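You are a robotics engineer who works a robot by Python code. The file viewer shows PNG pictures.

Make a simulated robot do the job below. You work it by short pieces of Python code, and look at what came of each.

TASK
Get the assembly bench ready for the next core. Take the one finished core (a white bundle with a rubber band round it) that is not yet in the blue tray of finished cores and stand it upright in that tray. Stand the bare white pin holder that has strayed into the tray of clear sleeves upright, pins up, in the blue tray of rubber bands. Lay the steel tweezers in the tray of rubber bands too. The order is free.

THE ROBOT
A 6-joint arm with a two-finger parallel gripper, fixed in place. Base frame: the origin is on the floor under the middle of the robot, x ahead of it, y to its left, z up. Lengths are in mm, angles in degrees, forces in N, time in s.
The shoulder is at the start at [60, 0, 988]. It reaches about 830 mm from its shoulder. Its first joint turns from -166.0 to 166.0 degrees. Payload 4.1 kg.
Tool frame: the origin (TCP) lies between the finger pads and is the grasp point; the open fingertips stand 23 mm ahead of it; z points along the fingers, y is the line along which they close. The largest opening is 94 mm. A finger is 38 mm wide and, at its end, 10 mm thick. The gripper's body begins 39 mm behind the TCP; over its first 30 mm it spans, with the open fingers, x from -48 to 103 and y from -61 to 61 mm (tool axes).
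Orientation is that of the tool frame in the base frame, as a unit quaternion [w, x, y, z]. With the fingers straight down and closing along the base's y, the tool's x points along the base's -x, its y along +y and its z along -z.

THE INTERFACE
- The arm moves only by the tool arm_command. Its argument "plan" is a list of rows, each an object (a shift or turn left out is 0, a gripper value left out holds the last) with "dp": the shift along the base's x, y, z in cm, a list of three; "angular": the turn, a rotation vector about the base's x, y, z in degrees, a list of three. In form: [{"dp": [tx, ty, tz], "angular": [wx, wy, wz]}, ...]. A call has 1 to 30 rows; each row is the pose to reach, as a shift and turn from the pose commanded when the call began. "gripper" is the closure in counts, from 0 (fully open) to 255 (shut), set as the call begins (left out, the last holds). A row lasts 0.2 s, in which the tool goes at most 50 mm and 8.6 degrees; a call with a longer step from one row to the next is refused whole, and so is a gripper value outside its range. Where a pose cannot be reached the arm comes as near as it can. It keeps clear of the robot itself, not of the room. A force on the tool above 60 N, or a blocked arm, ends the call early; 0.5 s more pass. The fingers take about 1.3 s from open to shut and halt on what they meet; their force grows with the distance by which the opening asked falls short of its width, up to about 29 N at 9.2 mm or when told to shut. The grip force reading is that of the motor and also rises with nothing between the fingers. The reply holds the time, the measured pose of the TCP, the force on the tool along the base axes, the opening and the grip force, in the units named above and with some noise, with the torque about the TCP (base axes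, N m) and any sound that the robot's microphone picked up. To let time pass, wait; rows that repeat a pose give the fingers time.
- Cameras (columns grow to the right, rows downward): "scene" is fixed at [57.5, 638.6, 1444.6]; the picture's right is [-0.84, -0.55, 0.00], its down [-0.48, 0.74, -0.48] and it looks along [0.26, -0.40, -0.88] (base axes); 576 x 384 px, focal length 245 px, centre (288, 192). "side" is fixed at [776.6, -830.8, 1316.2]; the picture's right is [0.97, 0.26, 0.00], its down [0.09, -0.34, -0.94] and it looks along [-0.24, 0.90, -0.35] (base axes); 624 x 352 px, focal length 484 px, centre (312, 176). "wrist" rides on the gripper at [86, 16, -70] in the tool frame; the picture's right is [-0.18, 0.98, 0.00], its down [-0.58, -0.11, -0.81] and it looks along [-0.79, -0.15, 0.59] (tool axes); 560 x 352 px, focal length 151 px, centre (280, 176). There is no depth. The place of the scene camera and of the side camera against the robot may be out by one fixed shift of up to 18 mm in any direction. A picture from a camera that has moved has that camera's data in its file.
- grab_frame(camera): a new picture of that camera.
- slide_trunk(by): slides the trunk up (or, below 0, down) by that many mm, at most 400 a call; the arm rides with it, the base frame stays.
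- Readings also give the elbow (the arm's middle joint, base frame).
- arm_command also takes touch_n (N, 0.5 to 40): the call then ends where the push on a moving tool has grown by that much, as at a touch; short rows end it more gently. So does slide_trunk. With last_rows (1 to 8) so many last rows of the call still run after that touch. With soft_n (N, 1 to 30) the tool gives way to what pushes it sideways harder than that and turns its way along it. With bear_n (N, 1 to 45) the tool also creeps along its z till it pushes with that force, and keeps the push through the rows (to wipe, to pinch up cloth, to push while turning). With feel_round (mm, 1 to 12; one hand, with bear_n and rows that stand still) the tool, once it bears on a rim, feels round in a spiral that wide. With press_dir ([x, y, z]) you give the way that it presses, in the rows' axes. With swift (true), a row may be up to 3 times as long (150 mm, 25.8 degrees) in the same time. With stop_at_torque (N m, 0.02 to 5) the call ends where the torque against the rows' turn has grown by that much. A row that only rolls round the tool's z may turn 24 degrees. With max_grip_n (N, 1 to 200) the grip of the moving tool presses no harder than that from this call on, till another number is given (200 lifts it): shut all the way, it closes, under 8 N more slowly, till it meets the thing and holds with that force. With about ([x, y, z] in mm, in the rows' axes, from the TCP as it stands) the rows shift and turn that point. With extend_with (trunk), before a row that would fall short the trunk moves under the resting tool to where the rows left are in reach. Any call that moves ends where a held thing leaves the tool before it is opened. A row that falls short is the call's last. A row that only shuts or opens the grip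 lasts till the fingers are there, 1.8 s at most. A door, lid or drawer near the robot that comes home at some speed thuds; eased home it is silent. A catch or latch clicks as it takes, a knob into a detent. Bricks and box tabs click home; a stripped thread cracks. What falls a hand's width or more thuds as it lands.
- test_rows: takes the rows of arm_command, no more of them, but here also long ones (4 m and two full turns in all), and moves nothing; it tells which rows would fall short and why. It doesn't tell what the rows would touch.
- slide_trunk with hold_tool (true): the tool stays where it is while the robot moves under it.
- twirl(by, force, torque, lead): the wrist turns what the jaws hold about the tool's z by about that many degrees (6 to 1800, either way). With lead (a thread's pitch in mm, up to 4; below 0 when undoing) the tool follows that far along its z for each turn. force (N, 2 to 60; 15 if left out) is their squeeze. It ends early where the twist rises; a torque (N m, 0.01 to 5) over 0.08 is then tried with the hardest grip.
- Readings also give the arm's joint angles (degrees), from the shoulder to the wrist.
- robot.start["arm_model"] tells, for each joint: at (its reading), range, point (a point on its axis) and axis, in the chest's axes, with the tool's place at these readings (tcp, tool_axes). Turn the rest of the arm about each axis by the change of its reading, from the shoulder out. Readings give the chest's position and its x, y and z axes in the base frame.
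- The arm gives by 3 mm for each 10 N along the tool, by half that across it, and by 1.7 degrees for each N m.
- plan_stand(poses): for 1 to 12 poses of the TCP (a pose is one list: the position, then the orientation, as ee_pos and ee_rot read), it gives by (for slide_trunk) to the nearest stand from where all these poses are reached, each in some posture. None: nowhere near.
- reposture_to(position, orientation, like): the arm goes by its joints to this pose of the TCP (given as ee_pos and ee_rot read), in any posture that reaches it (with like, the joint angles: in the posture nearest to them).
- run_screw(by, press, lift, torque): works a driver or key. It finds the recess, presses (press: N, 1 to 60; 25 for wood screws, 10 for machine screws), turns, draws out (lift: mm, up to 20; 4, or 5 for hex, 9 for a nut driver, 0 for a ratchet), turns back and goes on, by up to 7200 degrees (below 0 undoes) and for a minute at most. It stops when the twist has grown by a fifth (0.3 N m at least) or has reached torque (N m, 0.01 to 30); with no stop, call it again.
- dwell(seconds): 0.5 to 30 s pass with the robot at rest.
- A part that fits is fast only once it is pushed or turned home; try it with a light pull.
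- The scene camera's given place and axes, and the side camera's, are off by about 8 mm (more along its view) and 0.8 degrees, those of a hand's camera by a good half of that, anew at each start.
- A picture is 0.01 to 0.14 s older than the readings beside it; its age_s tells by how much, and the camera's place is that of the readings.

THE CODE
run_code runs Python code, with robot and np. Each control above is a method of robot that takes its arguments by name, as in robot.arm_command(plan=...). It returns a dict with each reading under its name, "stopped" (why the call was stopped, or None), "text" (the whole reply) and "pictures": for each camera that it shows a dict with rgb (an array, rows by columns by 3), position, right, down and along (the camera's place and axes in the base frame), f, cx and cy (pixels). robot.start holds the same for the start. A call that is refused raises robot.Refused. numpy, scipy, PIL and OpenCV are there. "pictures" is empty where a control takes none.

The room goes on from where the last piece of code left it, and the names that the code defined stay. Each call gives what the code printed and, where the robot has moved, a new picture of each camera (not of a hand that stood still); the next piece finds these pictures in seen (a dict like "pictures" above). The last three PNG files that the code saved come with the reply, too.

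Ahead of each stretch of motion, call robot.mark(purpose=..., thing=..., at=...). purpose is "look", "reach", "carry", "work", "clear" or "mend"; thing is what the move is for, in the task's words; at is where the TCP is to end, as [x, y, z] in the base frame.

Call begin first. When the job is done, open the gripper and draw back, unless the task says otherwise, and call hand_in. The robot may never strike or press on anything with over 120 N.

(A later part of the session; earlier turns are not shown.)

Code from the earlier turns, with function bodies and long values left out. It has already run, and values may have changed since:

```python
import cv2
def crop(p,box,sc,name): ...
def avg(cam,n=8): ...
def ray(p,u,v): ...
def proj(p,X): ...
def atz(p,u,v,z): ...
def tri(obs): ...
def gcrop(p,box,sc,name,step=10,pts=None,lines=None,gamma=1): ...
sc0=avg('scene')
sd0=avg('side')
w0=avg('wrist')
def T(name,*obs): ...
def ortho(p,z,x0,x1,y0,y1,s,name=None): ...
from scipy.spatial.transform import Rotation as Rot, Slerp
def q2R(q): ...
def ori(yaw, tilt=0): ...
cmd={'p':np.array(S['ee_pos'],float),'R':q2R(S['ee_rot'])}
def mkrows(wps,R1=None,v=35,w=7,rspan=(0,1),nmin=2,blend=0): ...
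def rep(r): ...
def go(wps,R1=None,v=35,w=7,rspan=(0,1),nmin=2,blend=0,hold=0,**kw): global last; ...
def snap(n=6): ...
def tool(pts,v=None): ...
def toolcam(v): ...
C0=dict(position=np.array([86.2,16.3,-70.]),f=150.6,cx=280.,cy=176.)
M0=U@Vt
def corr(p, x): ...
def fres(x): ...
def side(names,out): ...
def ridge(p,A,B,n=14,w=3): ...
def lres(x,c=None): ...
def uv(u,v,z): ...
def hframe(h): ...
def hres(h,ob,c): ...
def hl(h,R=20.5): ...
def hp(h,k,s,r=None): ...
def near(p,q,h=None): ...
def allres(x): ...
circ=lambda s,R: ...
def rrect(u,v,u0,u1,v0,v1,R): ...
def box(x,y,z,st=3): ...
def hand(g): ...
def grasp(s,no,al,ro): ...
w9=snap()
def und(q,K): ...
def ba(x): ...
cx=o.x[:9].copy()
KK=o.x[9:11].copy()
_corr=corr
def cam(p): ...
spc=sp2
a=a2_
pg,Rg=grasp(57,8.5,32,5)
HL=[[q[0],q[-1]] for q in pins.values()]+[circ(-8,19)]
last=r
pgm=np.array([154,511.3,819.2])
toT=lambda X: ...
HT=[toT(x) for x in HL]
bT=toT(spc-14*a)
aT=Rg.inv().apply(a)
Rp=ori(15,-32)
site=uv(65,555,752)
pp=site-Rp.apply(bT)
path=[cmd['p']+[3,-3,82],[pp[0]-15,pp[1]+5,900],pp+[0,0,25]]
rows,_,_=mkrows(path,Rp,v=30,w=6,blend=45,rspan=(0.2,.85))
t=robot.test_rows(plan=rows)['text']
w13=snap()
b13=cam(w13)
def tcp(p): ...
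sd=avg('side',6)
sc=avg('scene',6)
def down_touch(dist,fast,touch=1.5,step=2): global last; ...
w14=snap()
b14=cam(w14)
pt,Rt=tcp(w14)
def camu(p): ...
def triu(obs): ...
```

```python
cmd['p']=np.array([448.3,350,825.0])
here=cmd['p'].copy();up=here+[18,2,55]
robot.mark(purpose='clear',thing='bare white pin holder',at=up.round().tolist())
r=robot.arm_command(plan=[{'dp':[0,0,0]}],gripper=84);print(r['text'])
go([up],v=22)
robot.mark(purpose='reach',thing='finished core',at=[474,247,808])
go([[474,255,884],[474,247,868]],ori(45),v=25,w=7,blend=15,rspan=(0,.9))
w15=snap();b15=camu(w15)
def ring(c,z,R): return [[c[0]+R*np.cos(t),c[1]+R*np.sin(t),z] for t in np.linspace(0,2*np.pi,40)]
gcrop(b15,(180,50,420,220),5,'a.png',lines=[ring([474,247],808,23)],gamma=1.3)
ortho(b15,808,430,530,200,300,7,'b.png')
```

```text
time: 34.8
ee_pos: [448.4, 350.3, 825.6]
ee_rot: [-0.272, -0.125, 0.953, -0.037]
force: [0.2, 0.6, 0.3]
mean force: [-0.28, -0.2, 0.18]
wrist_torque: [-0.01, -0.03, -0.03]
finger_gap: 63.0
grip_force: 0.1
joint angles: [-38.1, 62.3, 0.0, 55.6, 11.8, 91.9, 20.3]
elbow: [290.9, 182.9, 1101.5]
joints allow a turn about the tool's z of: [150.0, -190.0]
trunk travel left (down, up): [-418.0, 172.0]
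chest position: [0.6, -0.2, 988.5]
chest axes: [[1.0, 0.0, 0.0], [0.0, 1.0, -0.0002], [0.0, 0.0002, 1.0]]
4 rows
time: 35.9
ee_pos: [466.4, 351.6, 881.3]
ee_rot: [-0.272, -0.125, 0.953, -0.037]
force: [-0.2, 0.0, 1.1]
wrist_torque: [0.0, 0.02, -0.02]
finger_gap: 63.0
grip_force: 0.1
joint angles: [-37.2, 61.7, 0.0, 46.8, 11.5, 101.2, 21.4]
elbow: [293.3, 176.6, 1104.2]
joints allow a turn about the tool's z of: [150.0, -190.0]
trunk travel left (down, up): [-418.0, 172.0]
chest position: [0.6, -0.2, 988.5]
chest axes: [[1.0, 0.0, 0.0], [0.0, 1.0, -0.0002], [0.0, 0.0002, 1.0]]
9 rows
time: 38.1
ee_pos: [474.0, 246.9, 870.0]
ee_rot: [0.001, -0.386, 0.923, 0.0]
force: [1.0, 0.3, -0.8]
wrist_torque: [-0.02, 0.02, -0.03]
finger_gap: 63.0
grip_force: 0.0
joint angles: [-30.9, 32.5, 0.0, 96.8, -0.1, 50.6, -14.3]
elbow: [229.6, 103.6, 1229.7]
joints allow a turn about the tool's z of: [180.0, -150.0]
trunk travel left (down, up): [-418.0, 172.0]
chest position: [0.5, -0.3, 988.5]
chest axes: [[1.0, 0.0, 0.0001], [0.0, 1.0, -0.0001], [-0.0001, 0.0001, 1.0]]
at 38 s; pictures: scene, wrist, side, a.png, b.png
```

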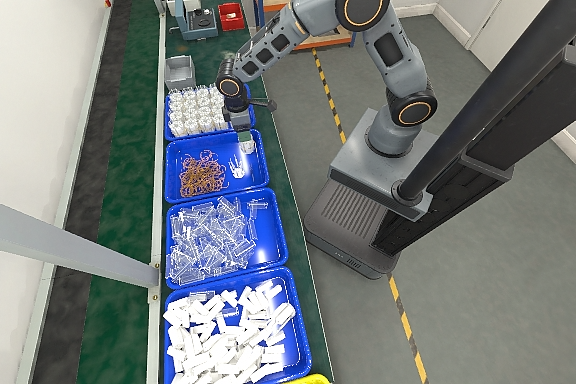

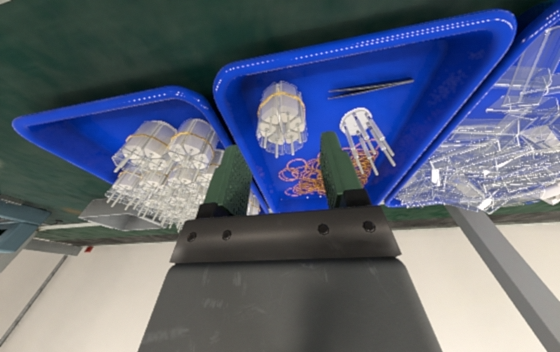

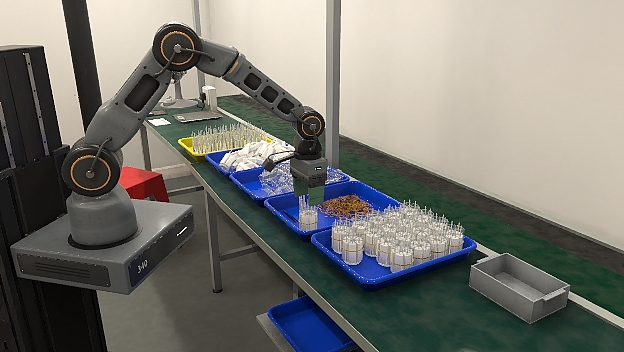

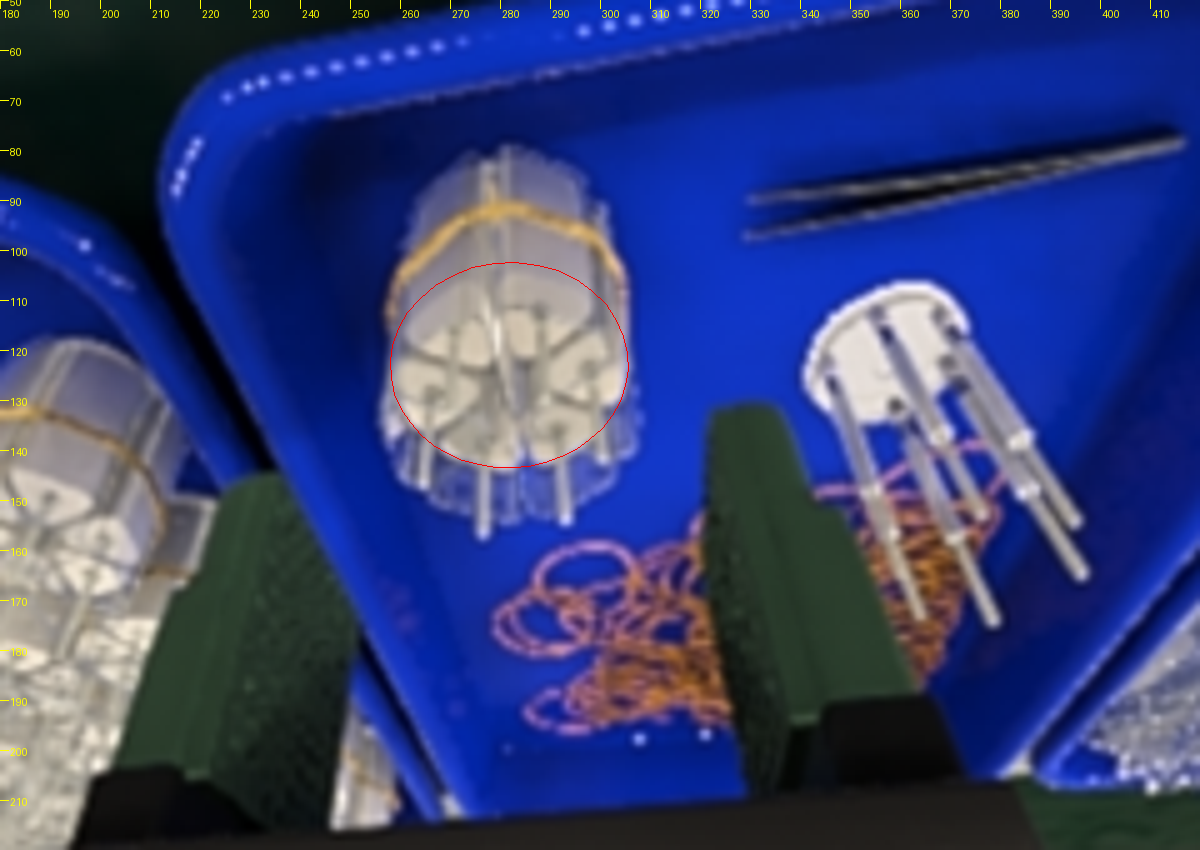

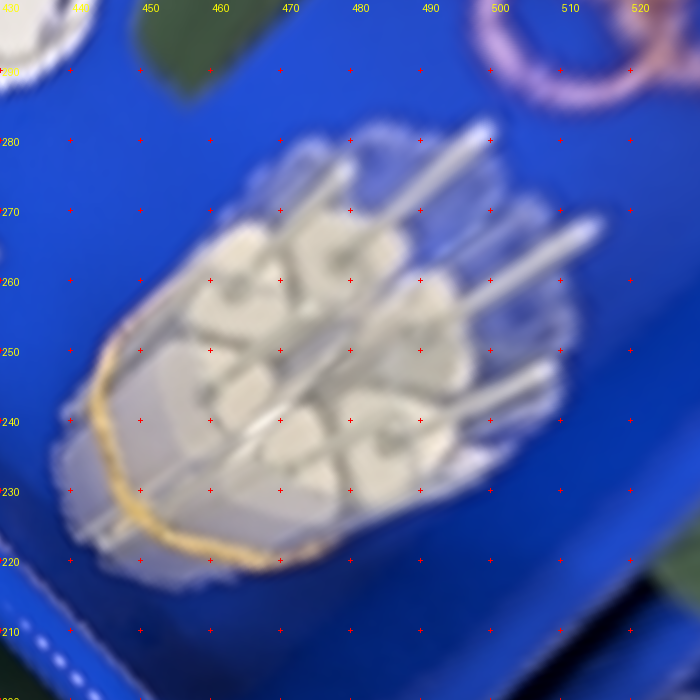

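```python
pt,Rt=tcp(w15);print(pt);cmd['p']=cmd['p']+[0,0,1.3]
go([[475,248,808]],v=16)
w16=snap();b16=camu(w16)
gcrop(b16,(180,70,420,220),5,'a.png',lines=[ring([475,248],808,23)],gamma=1.2)
ortho(b15,808,520,780,-30,230,3,'o0.png');ortho(b15,787,520,780,-30,230,3,'o1.png');side(['o0.png','o1.png'],'b.png')
ortho(b15,752,520,780,-30,230,3,'c.png')
```

```text
[474.981 246.773 869.381]
6 rows
time: 39.7
ee_pos: [474.2, 248.2, 806.5]
ee_rot: [0.0, -0.385, 0.923, 0.0]
force: [-0.6, -0.2, 0.1]
wrist_torque: [0.02, -0.03, -0.01]
finger_gap: 63.0
grip_force: 0.0
joint angles: [-30.9, 39.6, 0.0, 97.5, -0.2, 42.9, -14.3]
elbow: [252.8, 115.2, 1204.0]
joints allow a turn about the tool's z of: [180.0, -150.0]
trunk travel left (down, up): [-418.0, 172.0]
chest position: [0.6, -0.2, 988.5]
chest axes: [[1.0, 0.0, 0.0], [0.0, 1.0, -0.0002], [0.0, 0.0002, 1.0]]
at 40 s; pictures: scene, wrist, side, a.png, b.png, c.png
```

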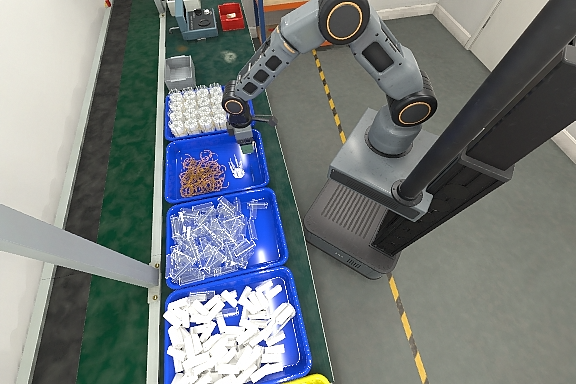

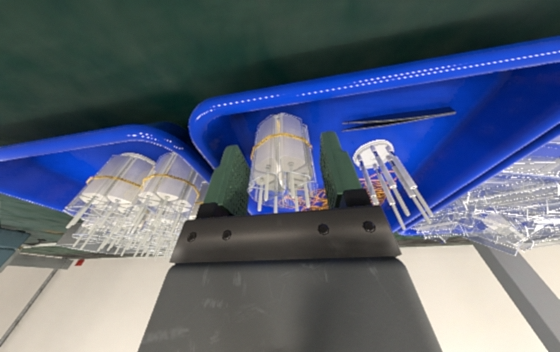

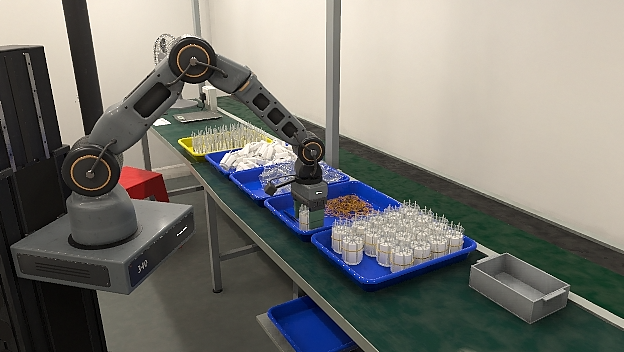

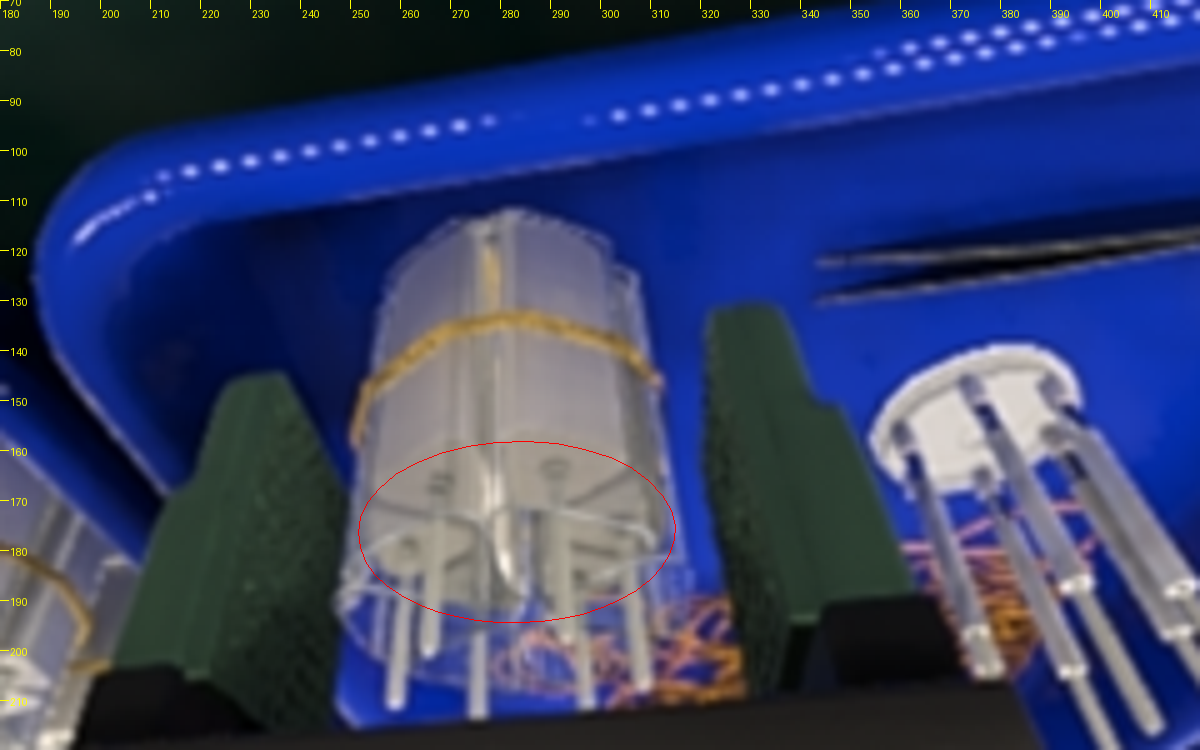

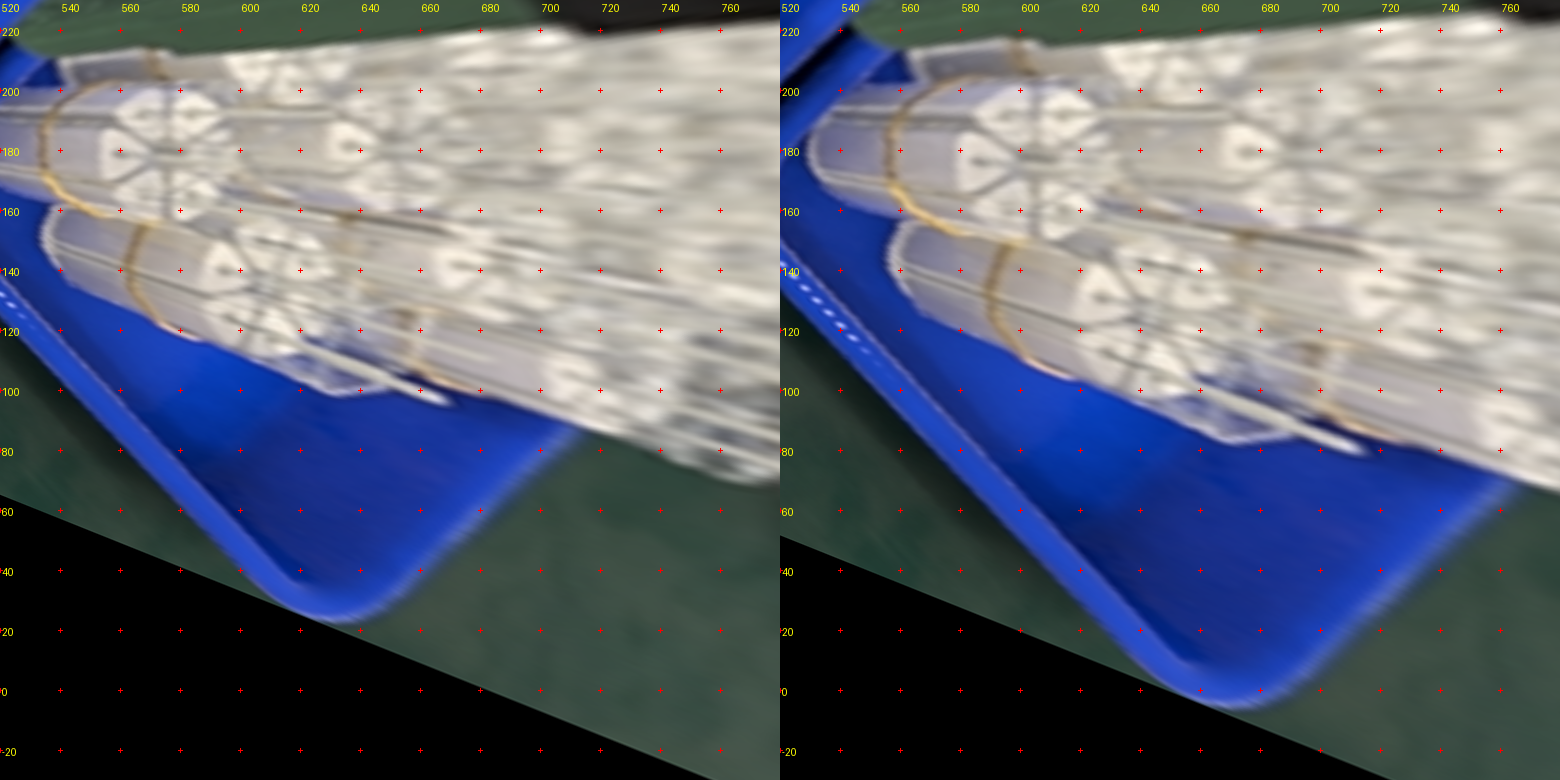

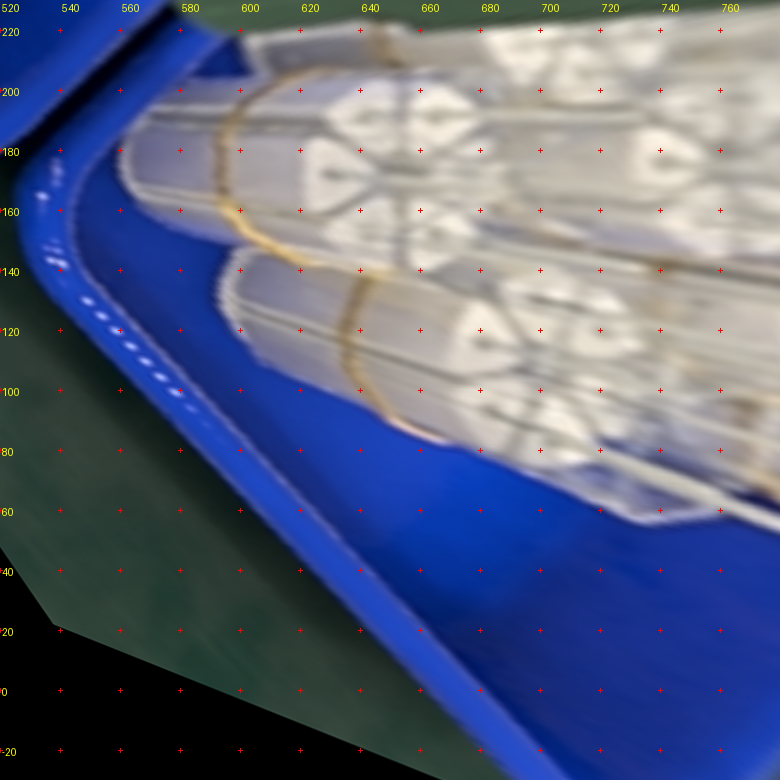

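```python
r=robot.arm_command(plan=[{'dp':[0,0,0]}],gripper=255,max_grip_n=12);last=r;print(r['text'])
assert 40<r['finger_gap']<53
w17=snap()
robot.mark(purpose='carry',thing='finished core',at=[663,76,807])
path=[[475,248,918],[663,76,918],[663,76,893]]
rows,_,_=mkrows(path,ori(41),v=30,blend=32);t=robot.test_rows(plan=rows)['text'];assert 'every row' in t,t
go(path,ori(41),v=30,blend=32,rspan=(.25,.9))
w18=snap();b18=camu(w18)
gcrop(b18,(180,30,420,220),5,'a.png',lines=[ring([663,76],752,23),ring([610,132],808,23)],gamma=1.1)
ortho(b18,808,560,780,-30,190,3.5,'o0.png');ortho(b18,752,560,780,-30,190,3.5,'o1.png');side(['o0.png','o1.png'],'b.png')
```

```text
time: 41.3
ee_pos: [474.3, 248.5, 807.3]
ee_rot: [0.001, -0.385, 0.923, -0.001]
force: [0.2, -0.5, 0.8]
mean force: [-0.2, -0.19, 0.21]
wrist_torque: [-0.02, 0.0, 0.0]
finger_gap: 47.6
grip_force: 10.0
joint angles: [-30.9, 39.5, 0.0, 97.4, -0.2, 43.0, -14.2]
elbow: [253.9, 115.3, 1206.2]
joints allow a turn about the tool's z of: [180.0, -150.0]
trunk travel left (down, up): [-418.0, 172.0]
chest position: [0.6, -0.3, 988.5]
chest axes: [[1.0, 0.0, 0.0], [0.0, 1.0, -0.0001], [0.0, 0.0001, 1.0]]
17 rows
time: 45.2
ee_pos: [663.5, 75.1, 891.1]
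ee_rot: [0.002, -0.353, 0.936, -0.001]
force: [0.9, 0.5, -0.6]
wrist_torque: [0.0, -0.02, 0.0]
finger_gap: 47.6
grip_force: 10.0
joint angles: [-7.2, 54.5, 0.0, 53.6, -0.2, 71.6, -34.0]
elbow: [331.6, 36.0, 1138.9]
joints allow a turn about the tool's z of: [200.0, -130.0]
trunk travel left (down, up): [-418.0, 172.0]
chest position: [0.7, -0.3, 988.5]
chest axes: [[1.0, 0.0, -0.0001], [0.0, 1.0, -0.0001], [0.0001, 0.0001, 1.0]]
at 45 s; pictures: scene, wrist, side, a.png, b.png
```

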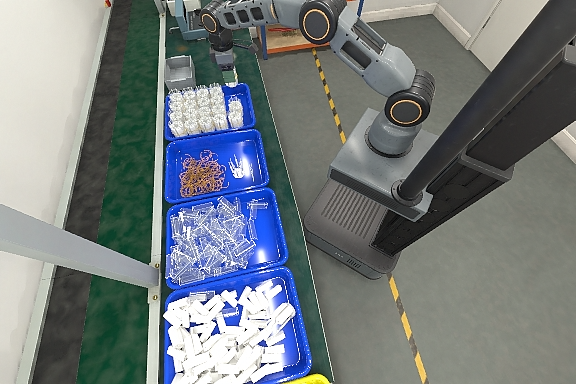

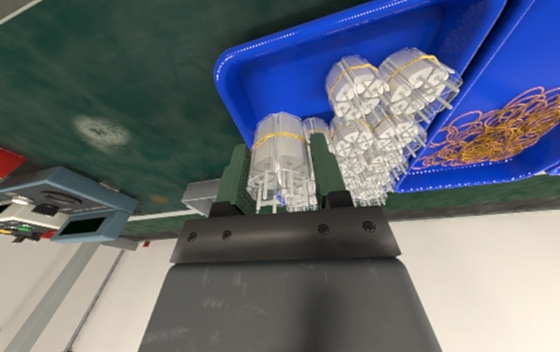

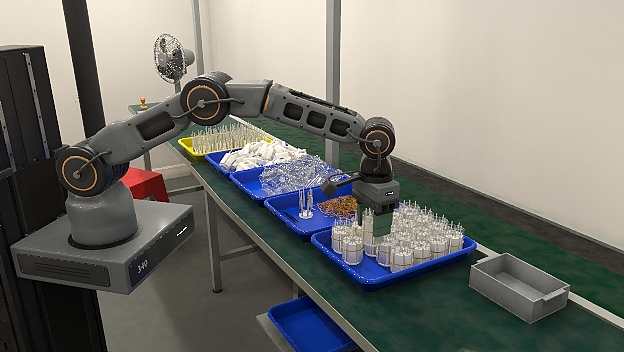

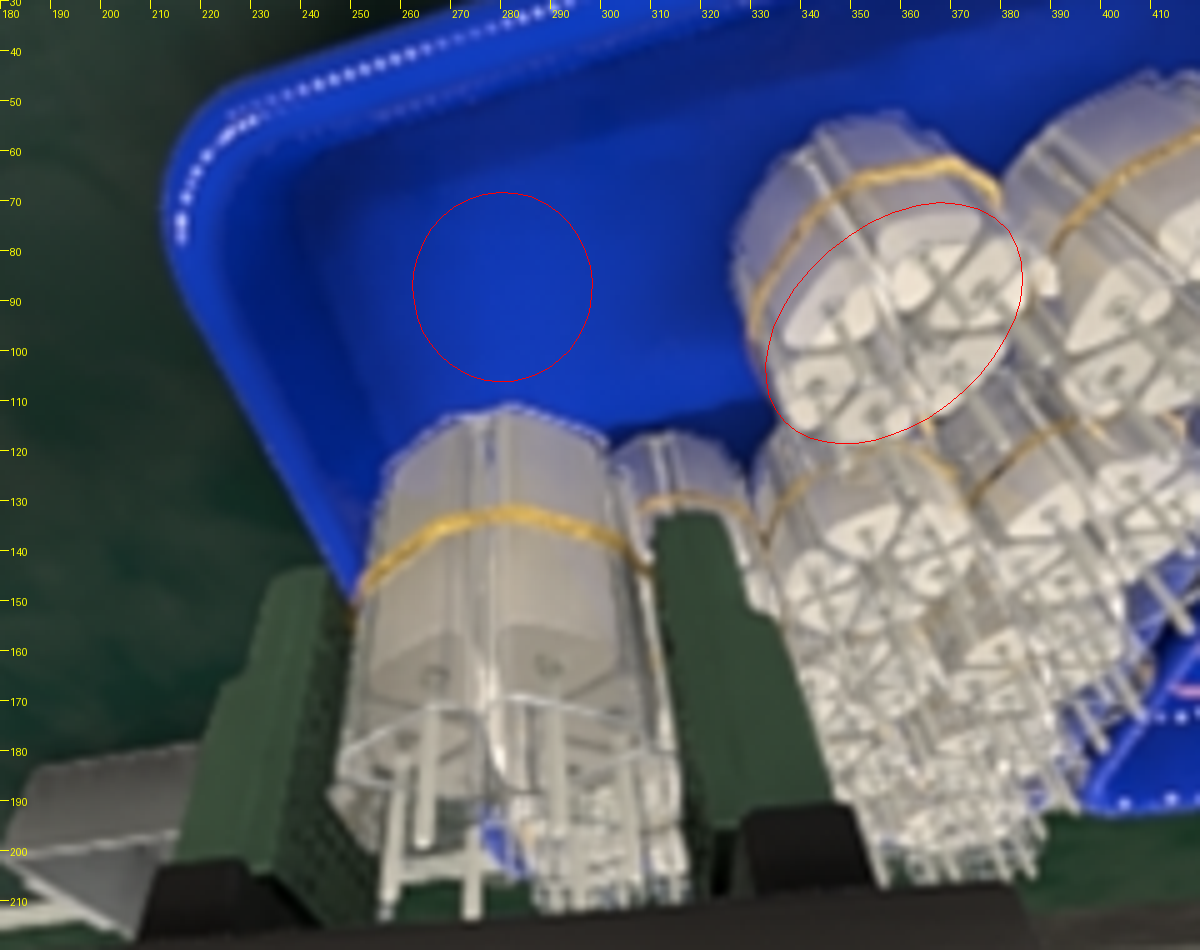

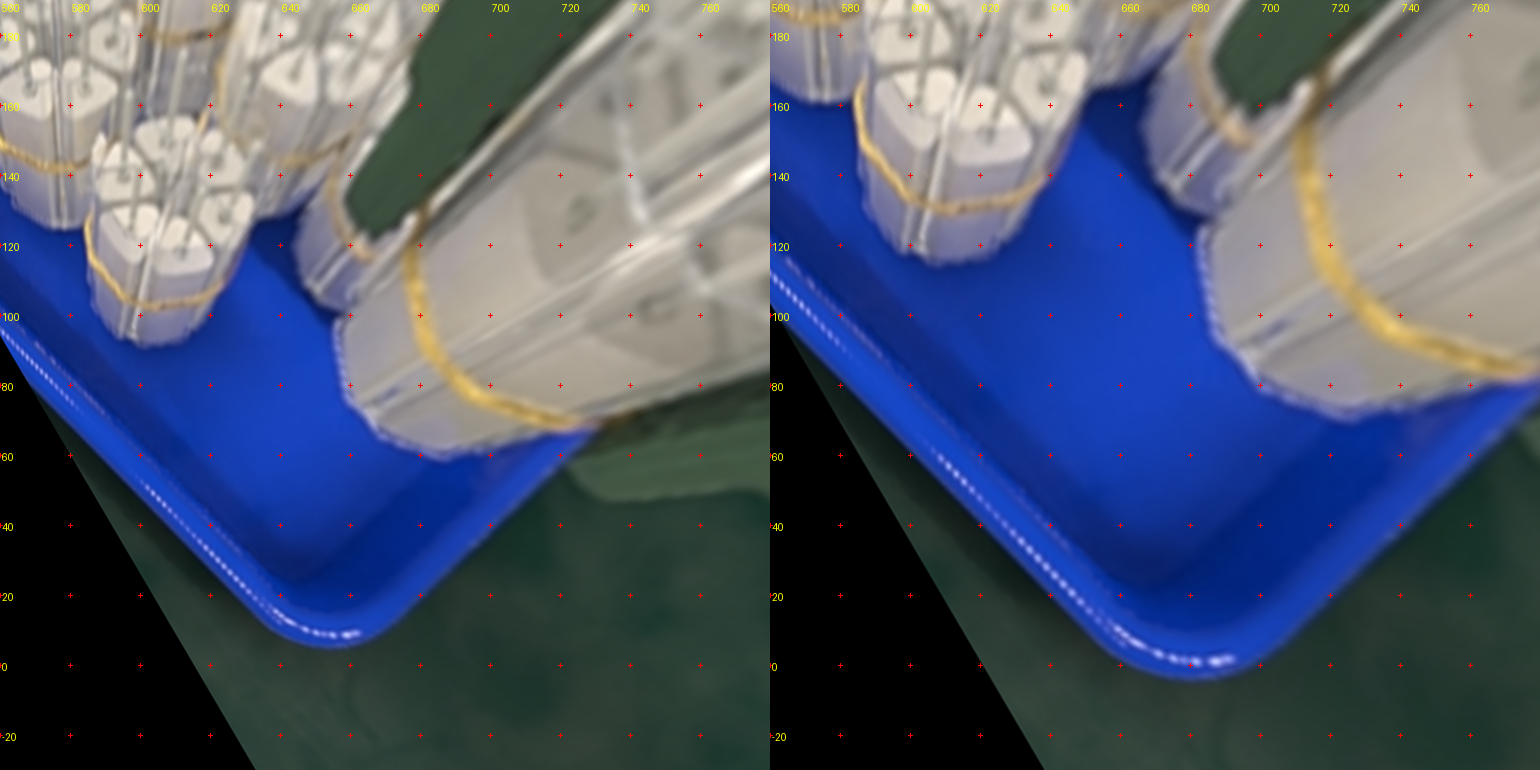

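```python
go([[663,77,818]],v=18)
down_touch(16,0,touch=2,step=2)
w19=snap();b19=camu(w19);print(tcp(w19)[0],tcp(w17)[0])
gcrop(b19,(180,70,420,220),5,'a.png',gamma=1.1)
sd=avg('side',6);gcrop(sd,(320,190,440,300),8,'b.png')
```

```text
6 rows
time: 46.7
ee_pos: [661.4, 77.1, 815.6]
ee_rot: [0.002, -0.353, 0.936, -0.001]
force: [0.4, -0.2, 0.1]
wrist_torque: [0.01, 0.01, -0.01]
finger_gap: 47.6
grip_force: 10.0
joint angles: [-7.3, 60.2, 0.0, 56.3, -0.2, 63.3, -33.9]
elbow: [345.6, 36.8, 1111.7]
joints allow a turn about the tool's z of: [200.0, -130.0]
trunk travel left (down, up): [-418.0, 172.0]
chest position: [0.6, -0.3, 988.5]
chest axes: [[1.0, 0.0, 0.0], [0.0, 1.0, -0.0001], [0.0, 0.0001, 1.0]]
time: 48.5
ee_pos: [662.2, 75.1, 807.5]
ee_rot: [0.002, -0.353, 0.936, -0.001]
force: [0.5, 0.5, -0.4]
wrist_torque: [-0.01, 0.0, 0.0]
finger_gap: 47.6
grip_force: 9.6
joint angles: [-7.3, 61.2, 0.0, 56.0, -0.1, 62.6, -33.9]
elbow: [348.9, 37.9, 1105.1]
joints allow a turn about the tool's z of: [200.0, -130.0]
trunk travel left (down, up): [-418.0, 172.0]
chest position: [0.6, -0.3, 988.5]
chest axes: [[1.0, 0.0, 0.0], [0.0, 1.0, -0.0001], [0.0, 0.0001, 1.0]]
stopped in row 7: the force on the tool changed by as much as was asked; the commanded pose now lies on the row's line, as far along as the tool got
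[662.575  76.166 806.82 ] [474.996 248.505 807.245]
at 49 s; pictures: scene, wrist, side, a.png, b.png
```

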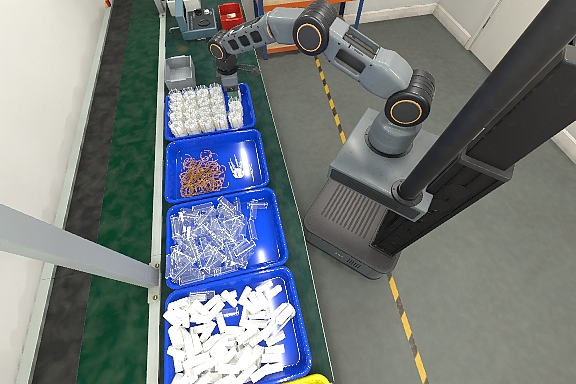

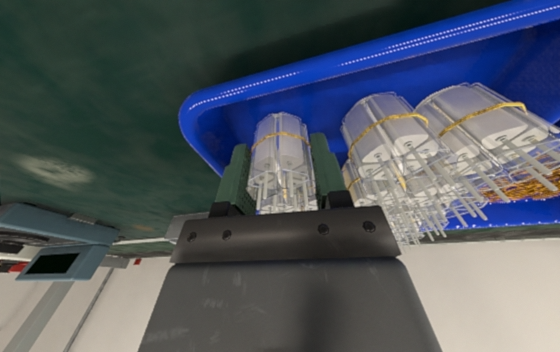

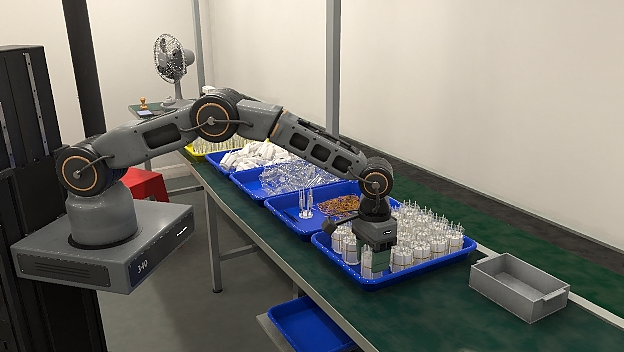

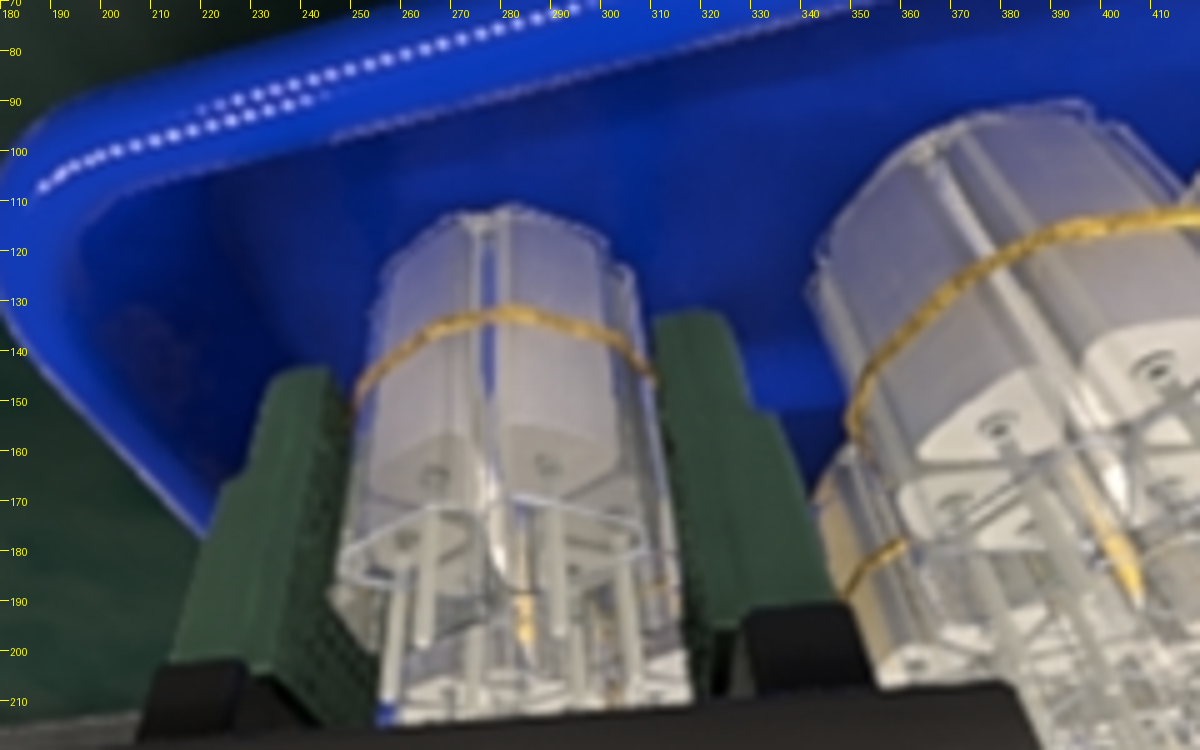

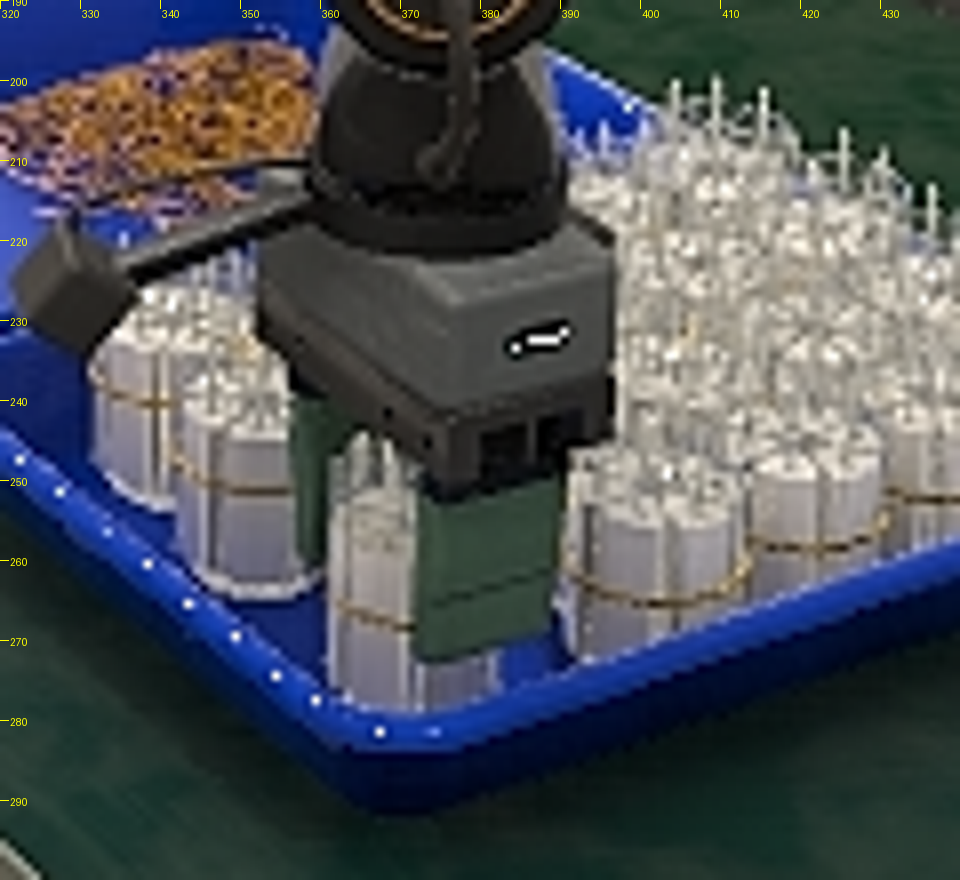

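```python
here=cmd['p'].copy()
robot.mark(purpose='clear',thing='finished core',at=[615,40,980])
r=robot.arm_command(plan=[{'dp':[0,0,0]}],gripper=96);print(r['text'])
go([here+[0,0,68]],v=22)
go([[615,40,980]],v=35,gripper=0)
wf=snap();sdf=avg('side',6);scf=avg('scene',6)
gcrop(sd0,(190,130,490,300),3,'o0.png',step=50);gcrop(sdf,(190,130,490,300),3,'o1.png',step=50);side(['o0.png','o1.png'],'a.png')
gcrop(sc0,(150,50,340,384),4,'o0.png',step=50);gcrop(scf,(150,50,340,384),4,'o1.png',step=50);side(['o0.png','o1.png'],'b.png')
gcrop(wf,(220,20,520,210),4,'c.png',step=50)
```

```text
time: 49.3
ee_pos: [662.2, 75.2, 807.3]
ee_rot: [0.002, -0.353, 0.936, -0.001]
force: [-1.1, -0.5, 0.3]
mean force: [0.26, -0.21, 0.15]
wrist_torque: [-0.03, 0.02, 0.02]
finger_gap: 58.5
grip_force: 0.1
joint angles: [-7.3, 61.3, 0.0, 55.9, -0.2, 62.6, -33.9]
elbow: [348.9, 37.9, 1105.1]
joints allow a turn about the tool's z of: [200.0, -130.0]
trunk travel left (down, up): [-418.0, 172.0]
chest position: [0.6, -0.3, 988.5]
chest axes: [[1.0, 0.0, 0.0], [0.0, 1.0, -0.0001], [0.0, 0.0001, 1.0]]
4 rows
time: 50.6
ee_pos: [662.6, 77.4, 876.1]
ee_rot: [0.002, -0.353, 0.936, -0.001]
force: [0.4, -0.1, 0.1]
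wrist_torque: [0.0, -0.05, -0.02]
finger_gap: 58.5
grip_force: 0.0
joint angles: [-7.3, 55.4, 0.0, 54.7, -0.2, 69.6, -33.9]
elbow: [334.3, 38.8, 1135.2]
joints allow a turn about the tool's z of: [200.0, -130.0]
trunk travel left (down, up): [-418.0, 172.0]
chest position: [0.7, -0.3, 988.5]
chest axes: [[1.0, 0.0, -0.0001], [0.0, 1.0, -0.0001], [0.0001, 0.0001, 1.0]]
5 rows
time: 51.9
ee_pos: [615.3, 39.3, 980.6]
ee_rot: [0.002, -0.353, 0.936, -0.001]
force: [-0.1, -0.2, 0.0]
wrist_torque: [-0.03, 0.0, 0.04]
finger_gap: 94.1
grip_force: 0.0
joint angles: [-4.0, 38.1, 0.0, 67.3, -0.1, 74.4, -37.2]
elbow: [282.6, 15.5, 1213.2]
joints allow a turn about the tool's z of: [210.0, -130.0]
trunk travel left (down, up): [-418.0, 172.0]
chest position: [0.5, -0.4, 988.5]
chest axes: [[1.0, 0.0, 0.0002], [0.0, 1.0, 0.0], [-0.0002, 0.0, 1.0]]
at 52 s; pictures: scene, wrist, side, a.png, b.png, c.png
```

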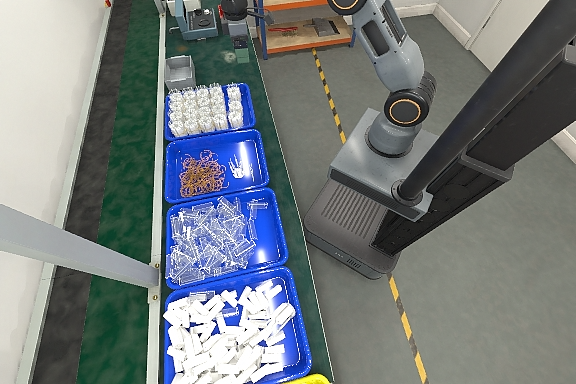

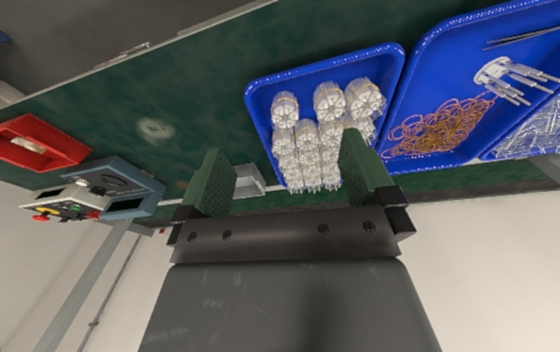

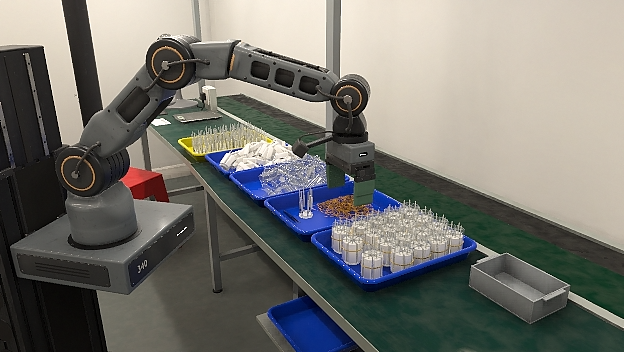

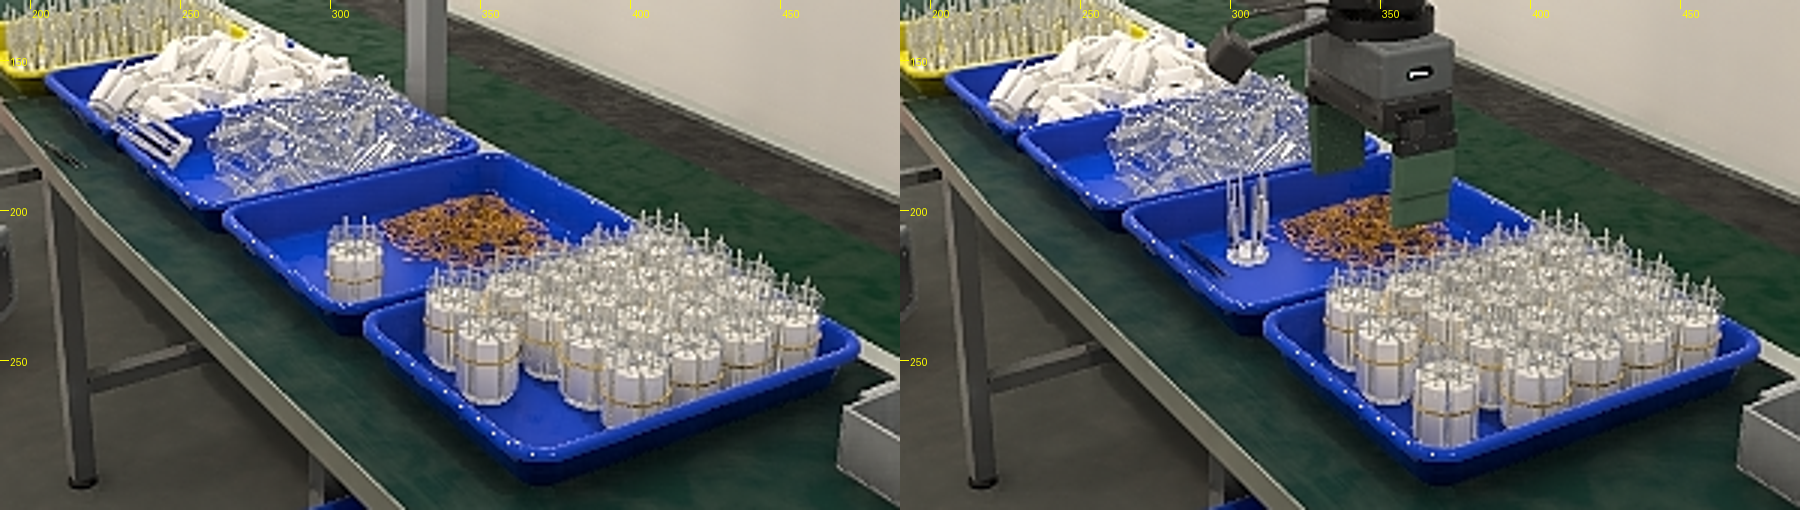

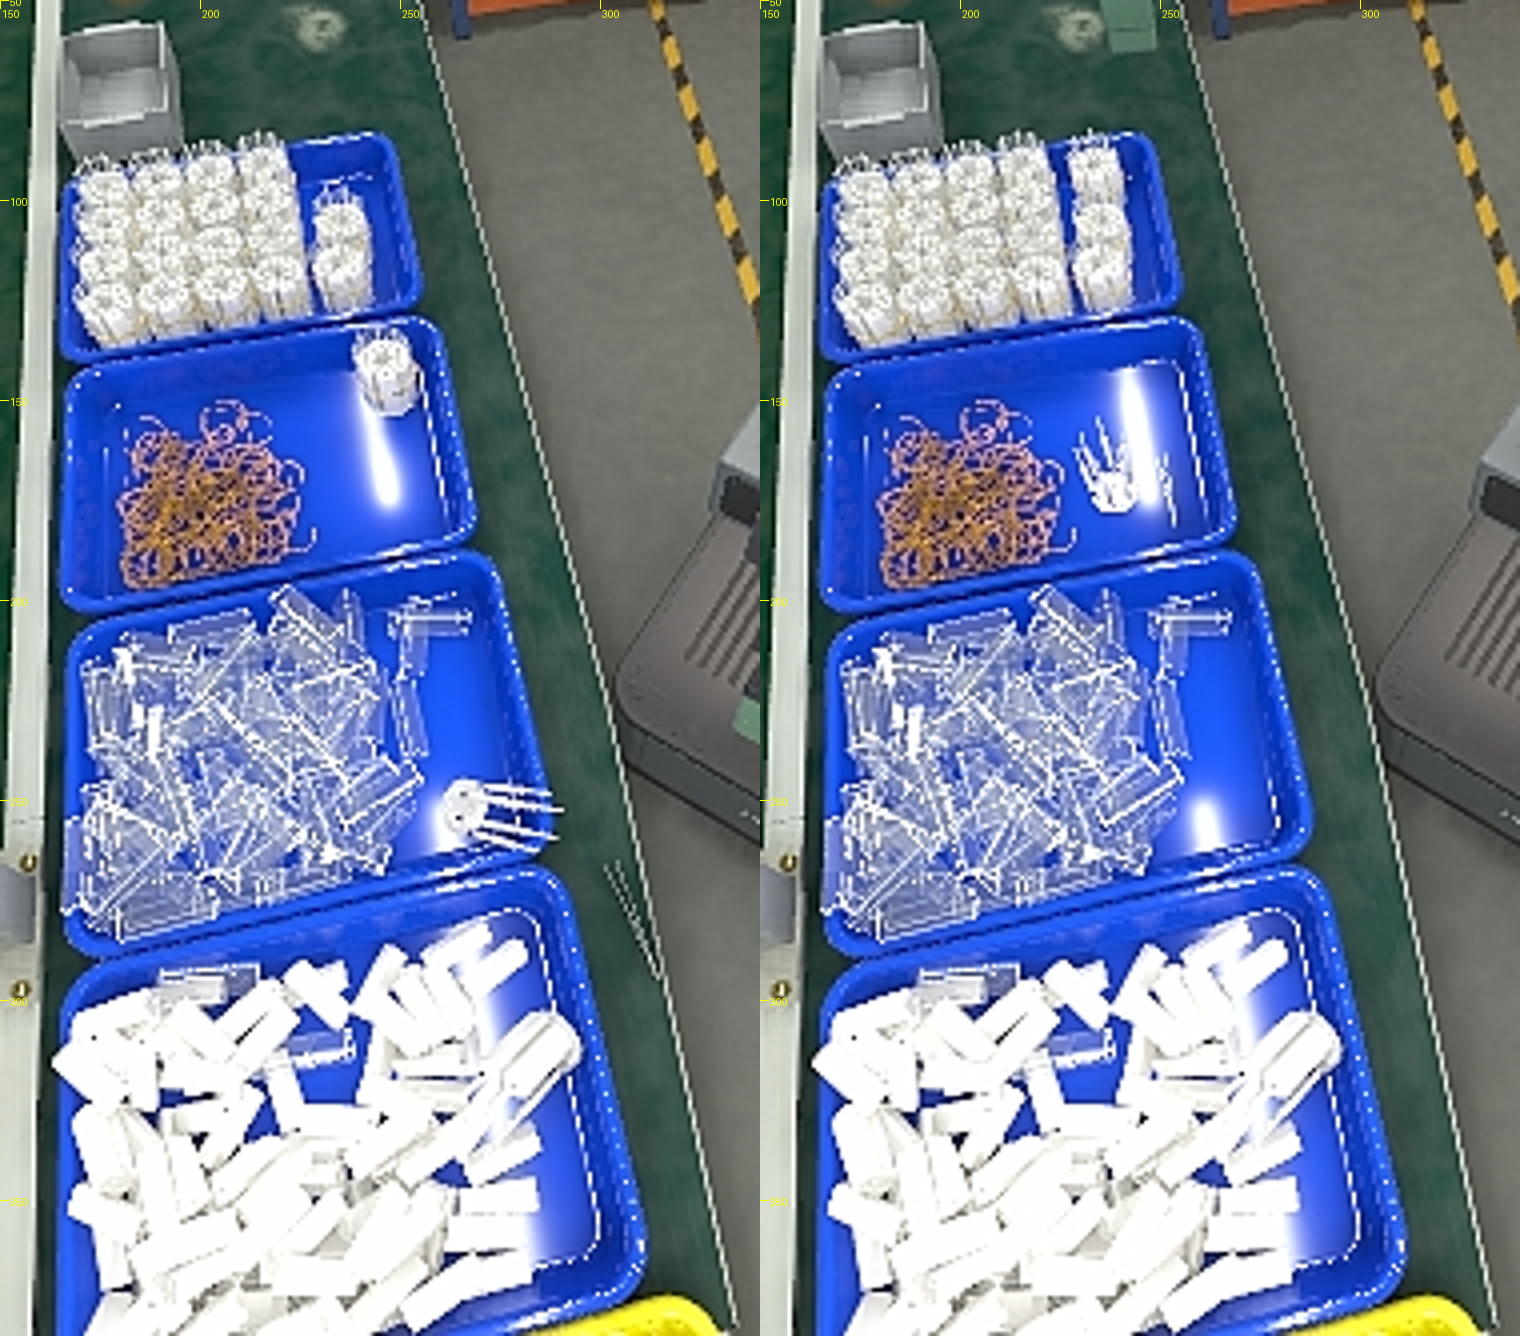

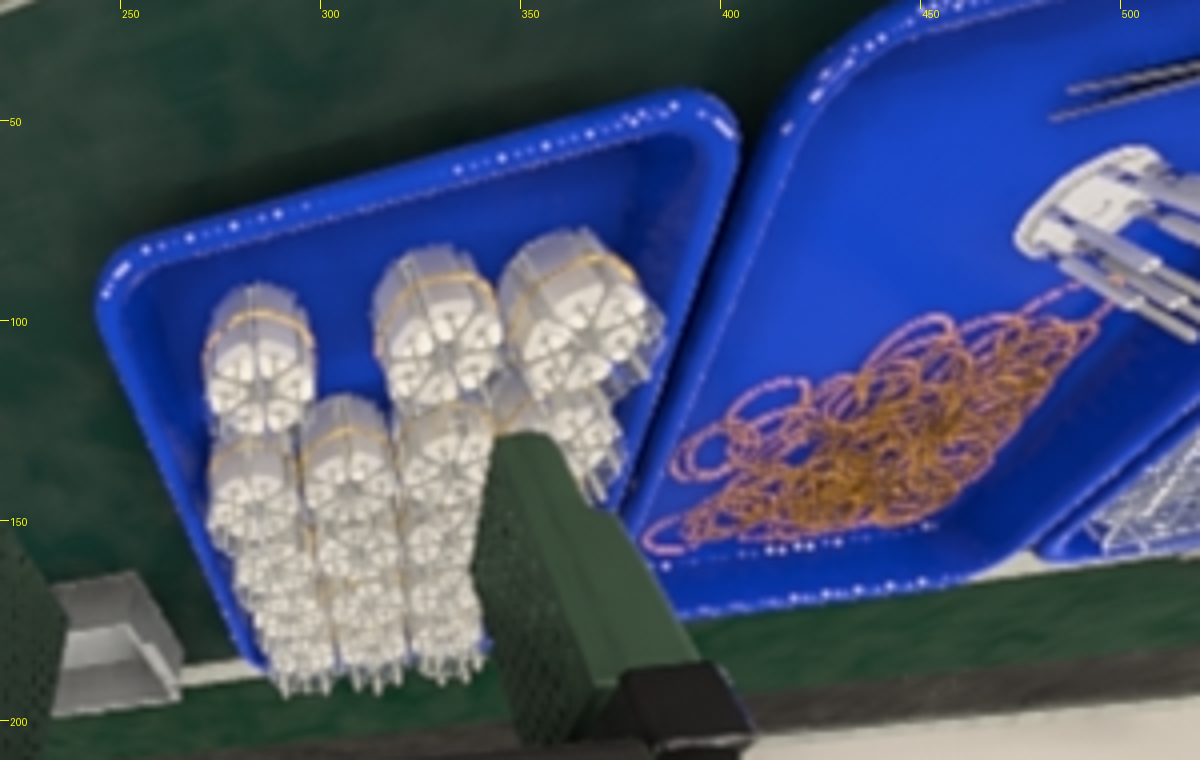

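Request:
hand_in()

```text
Handed in.
```

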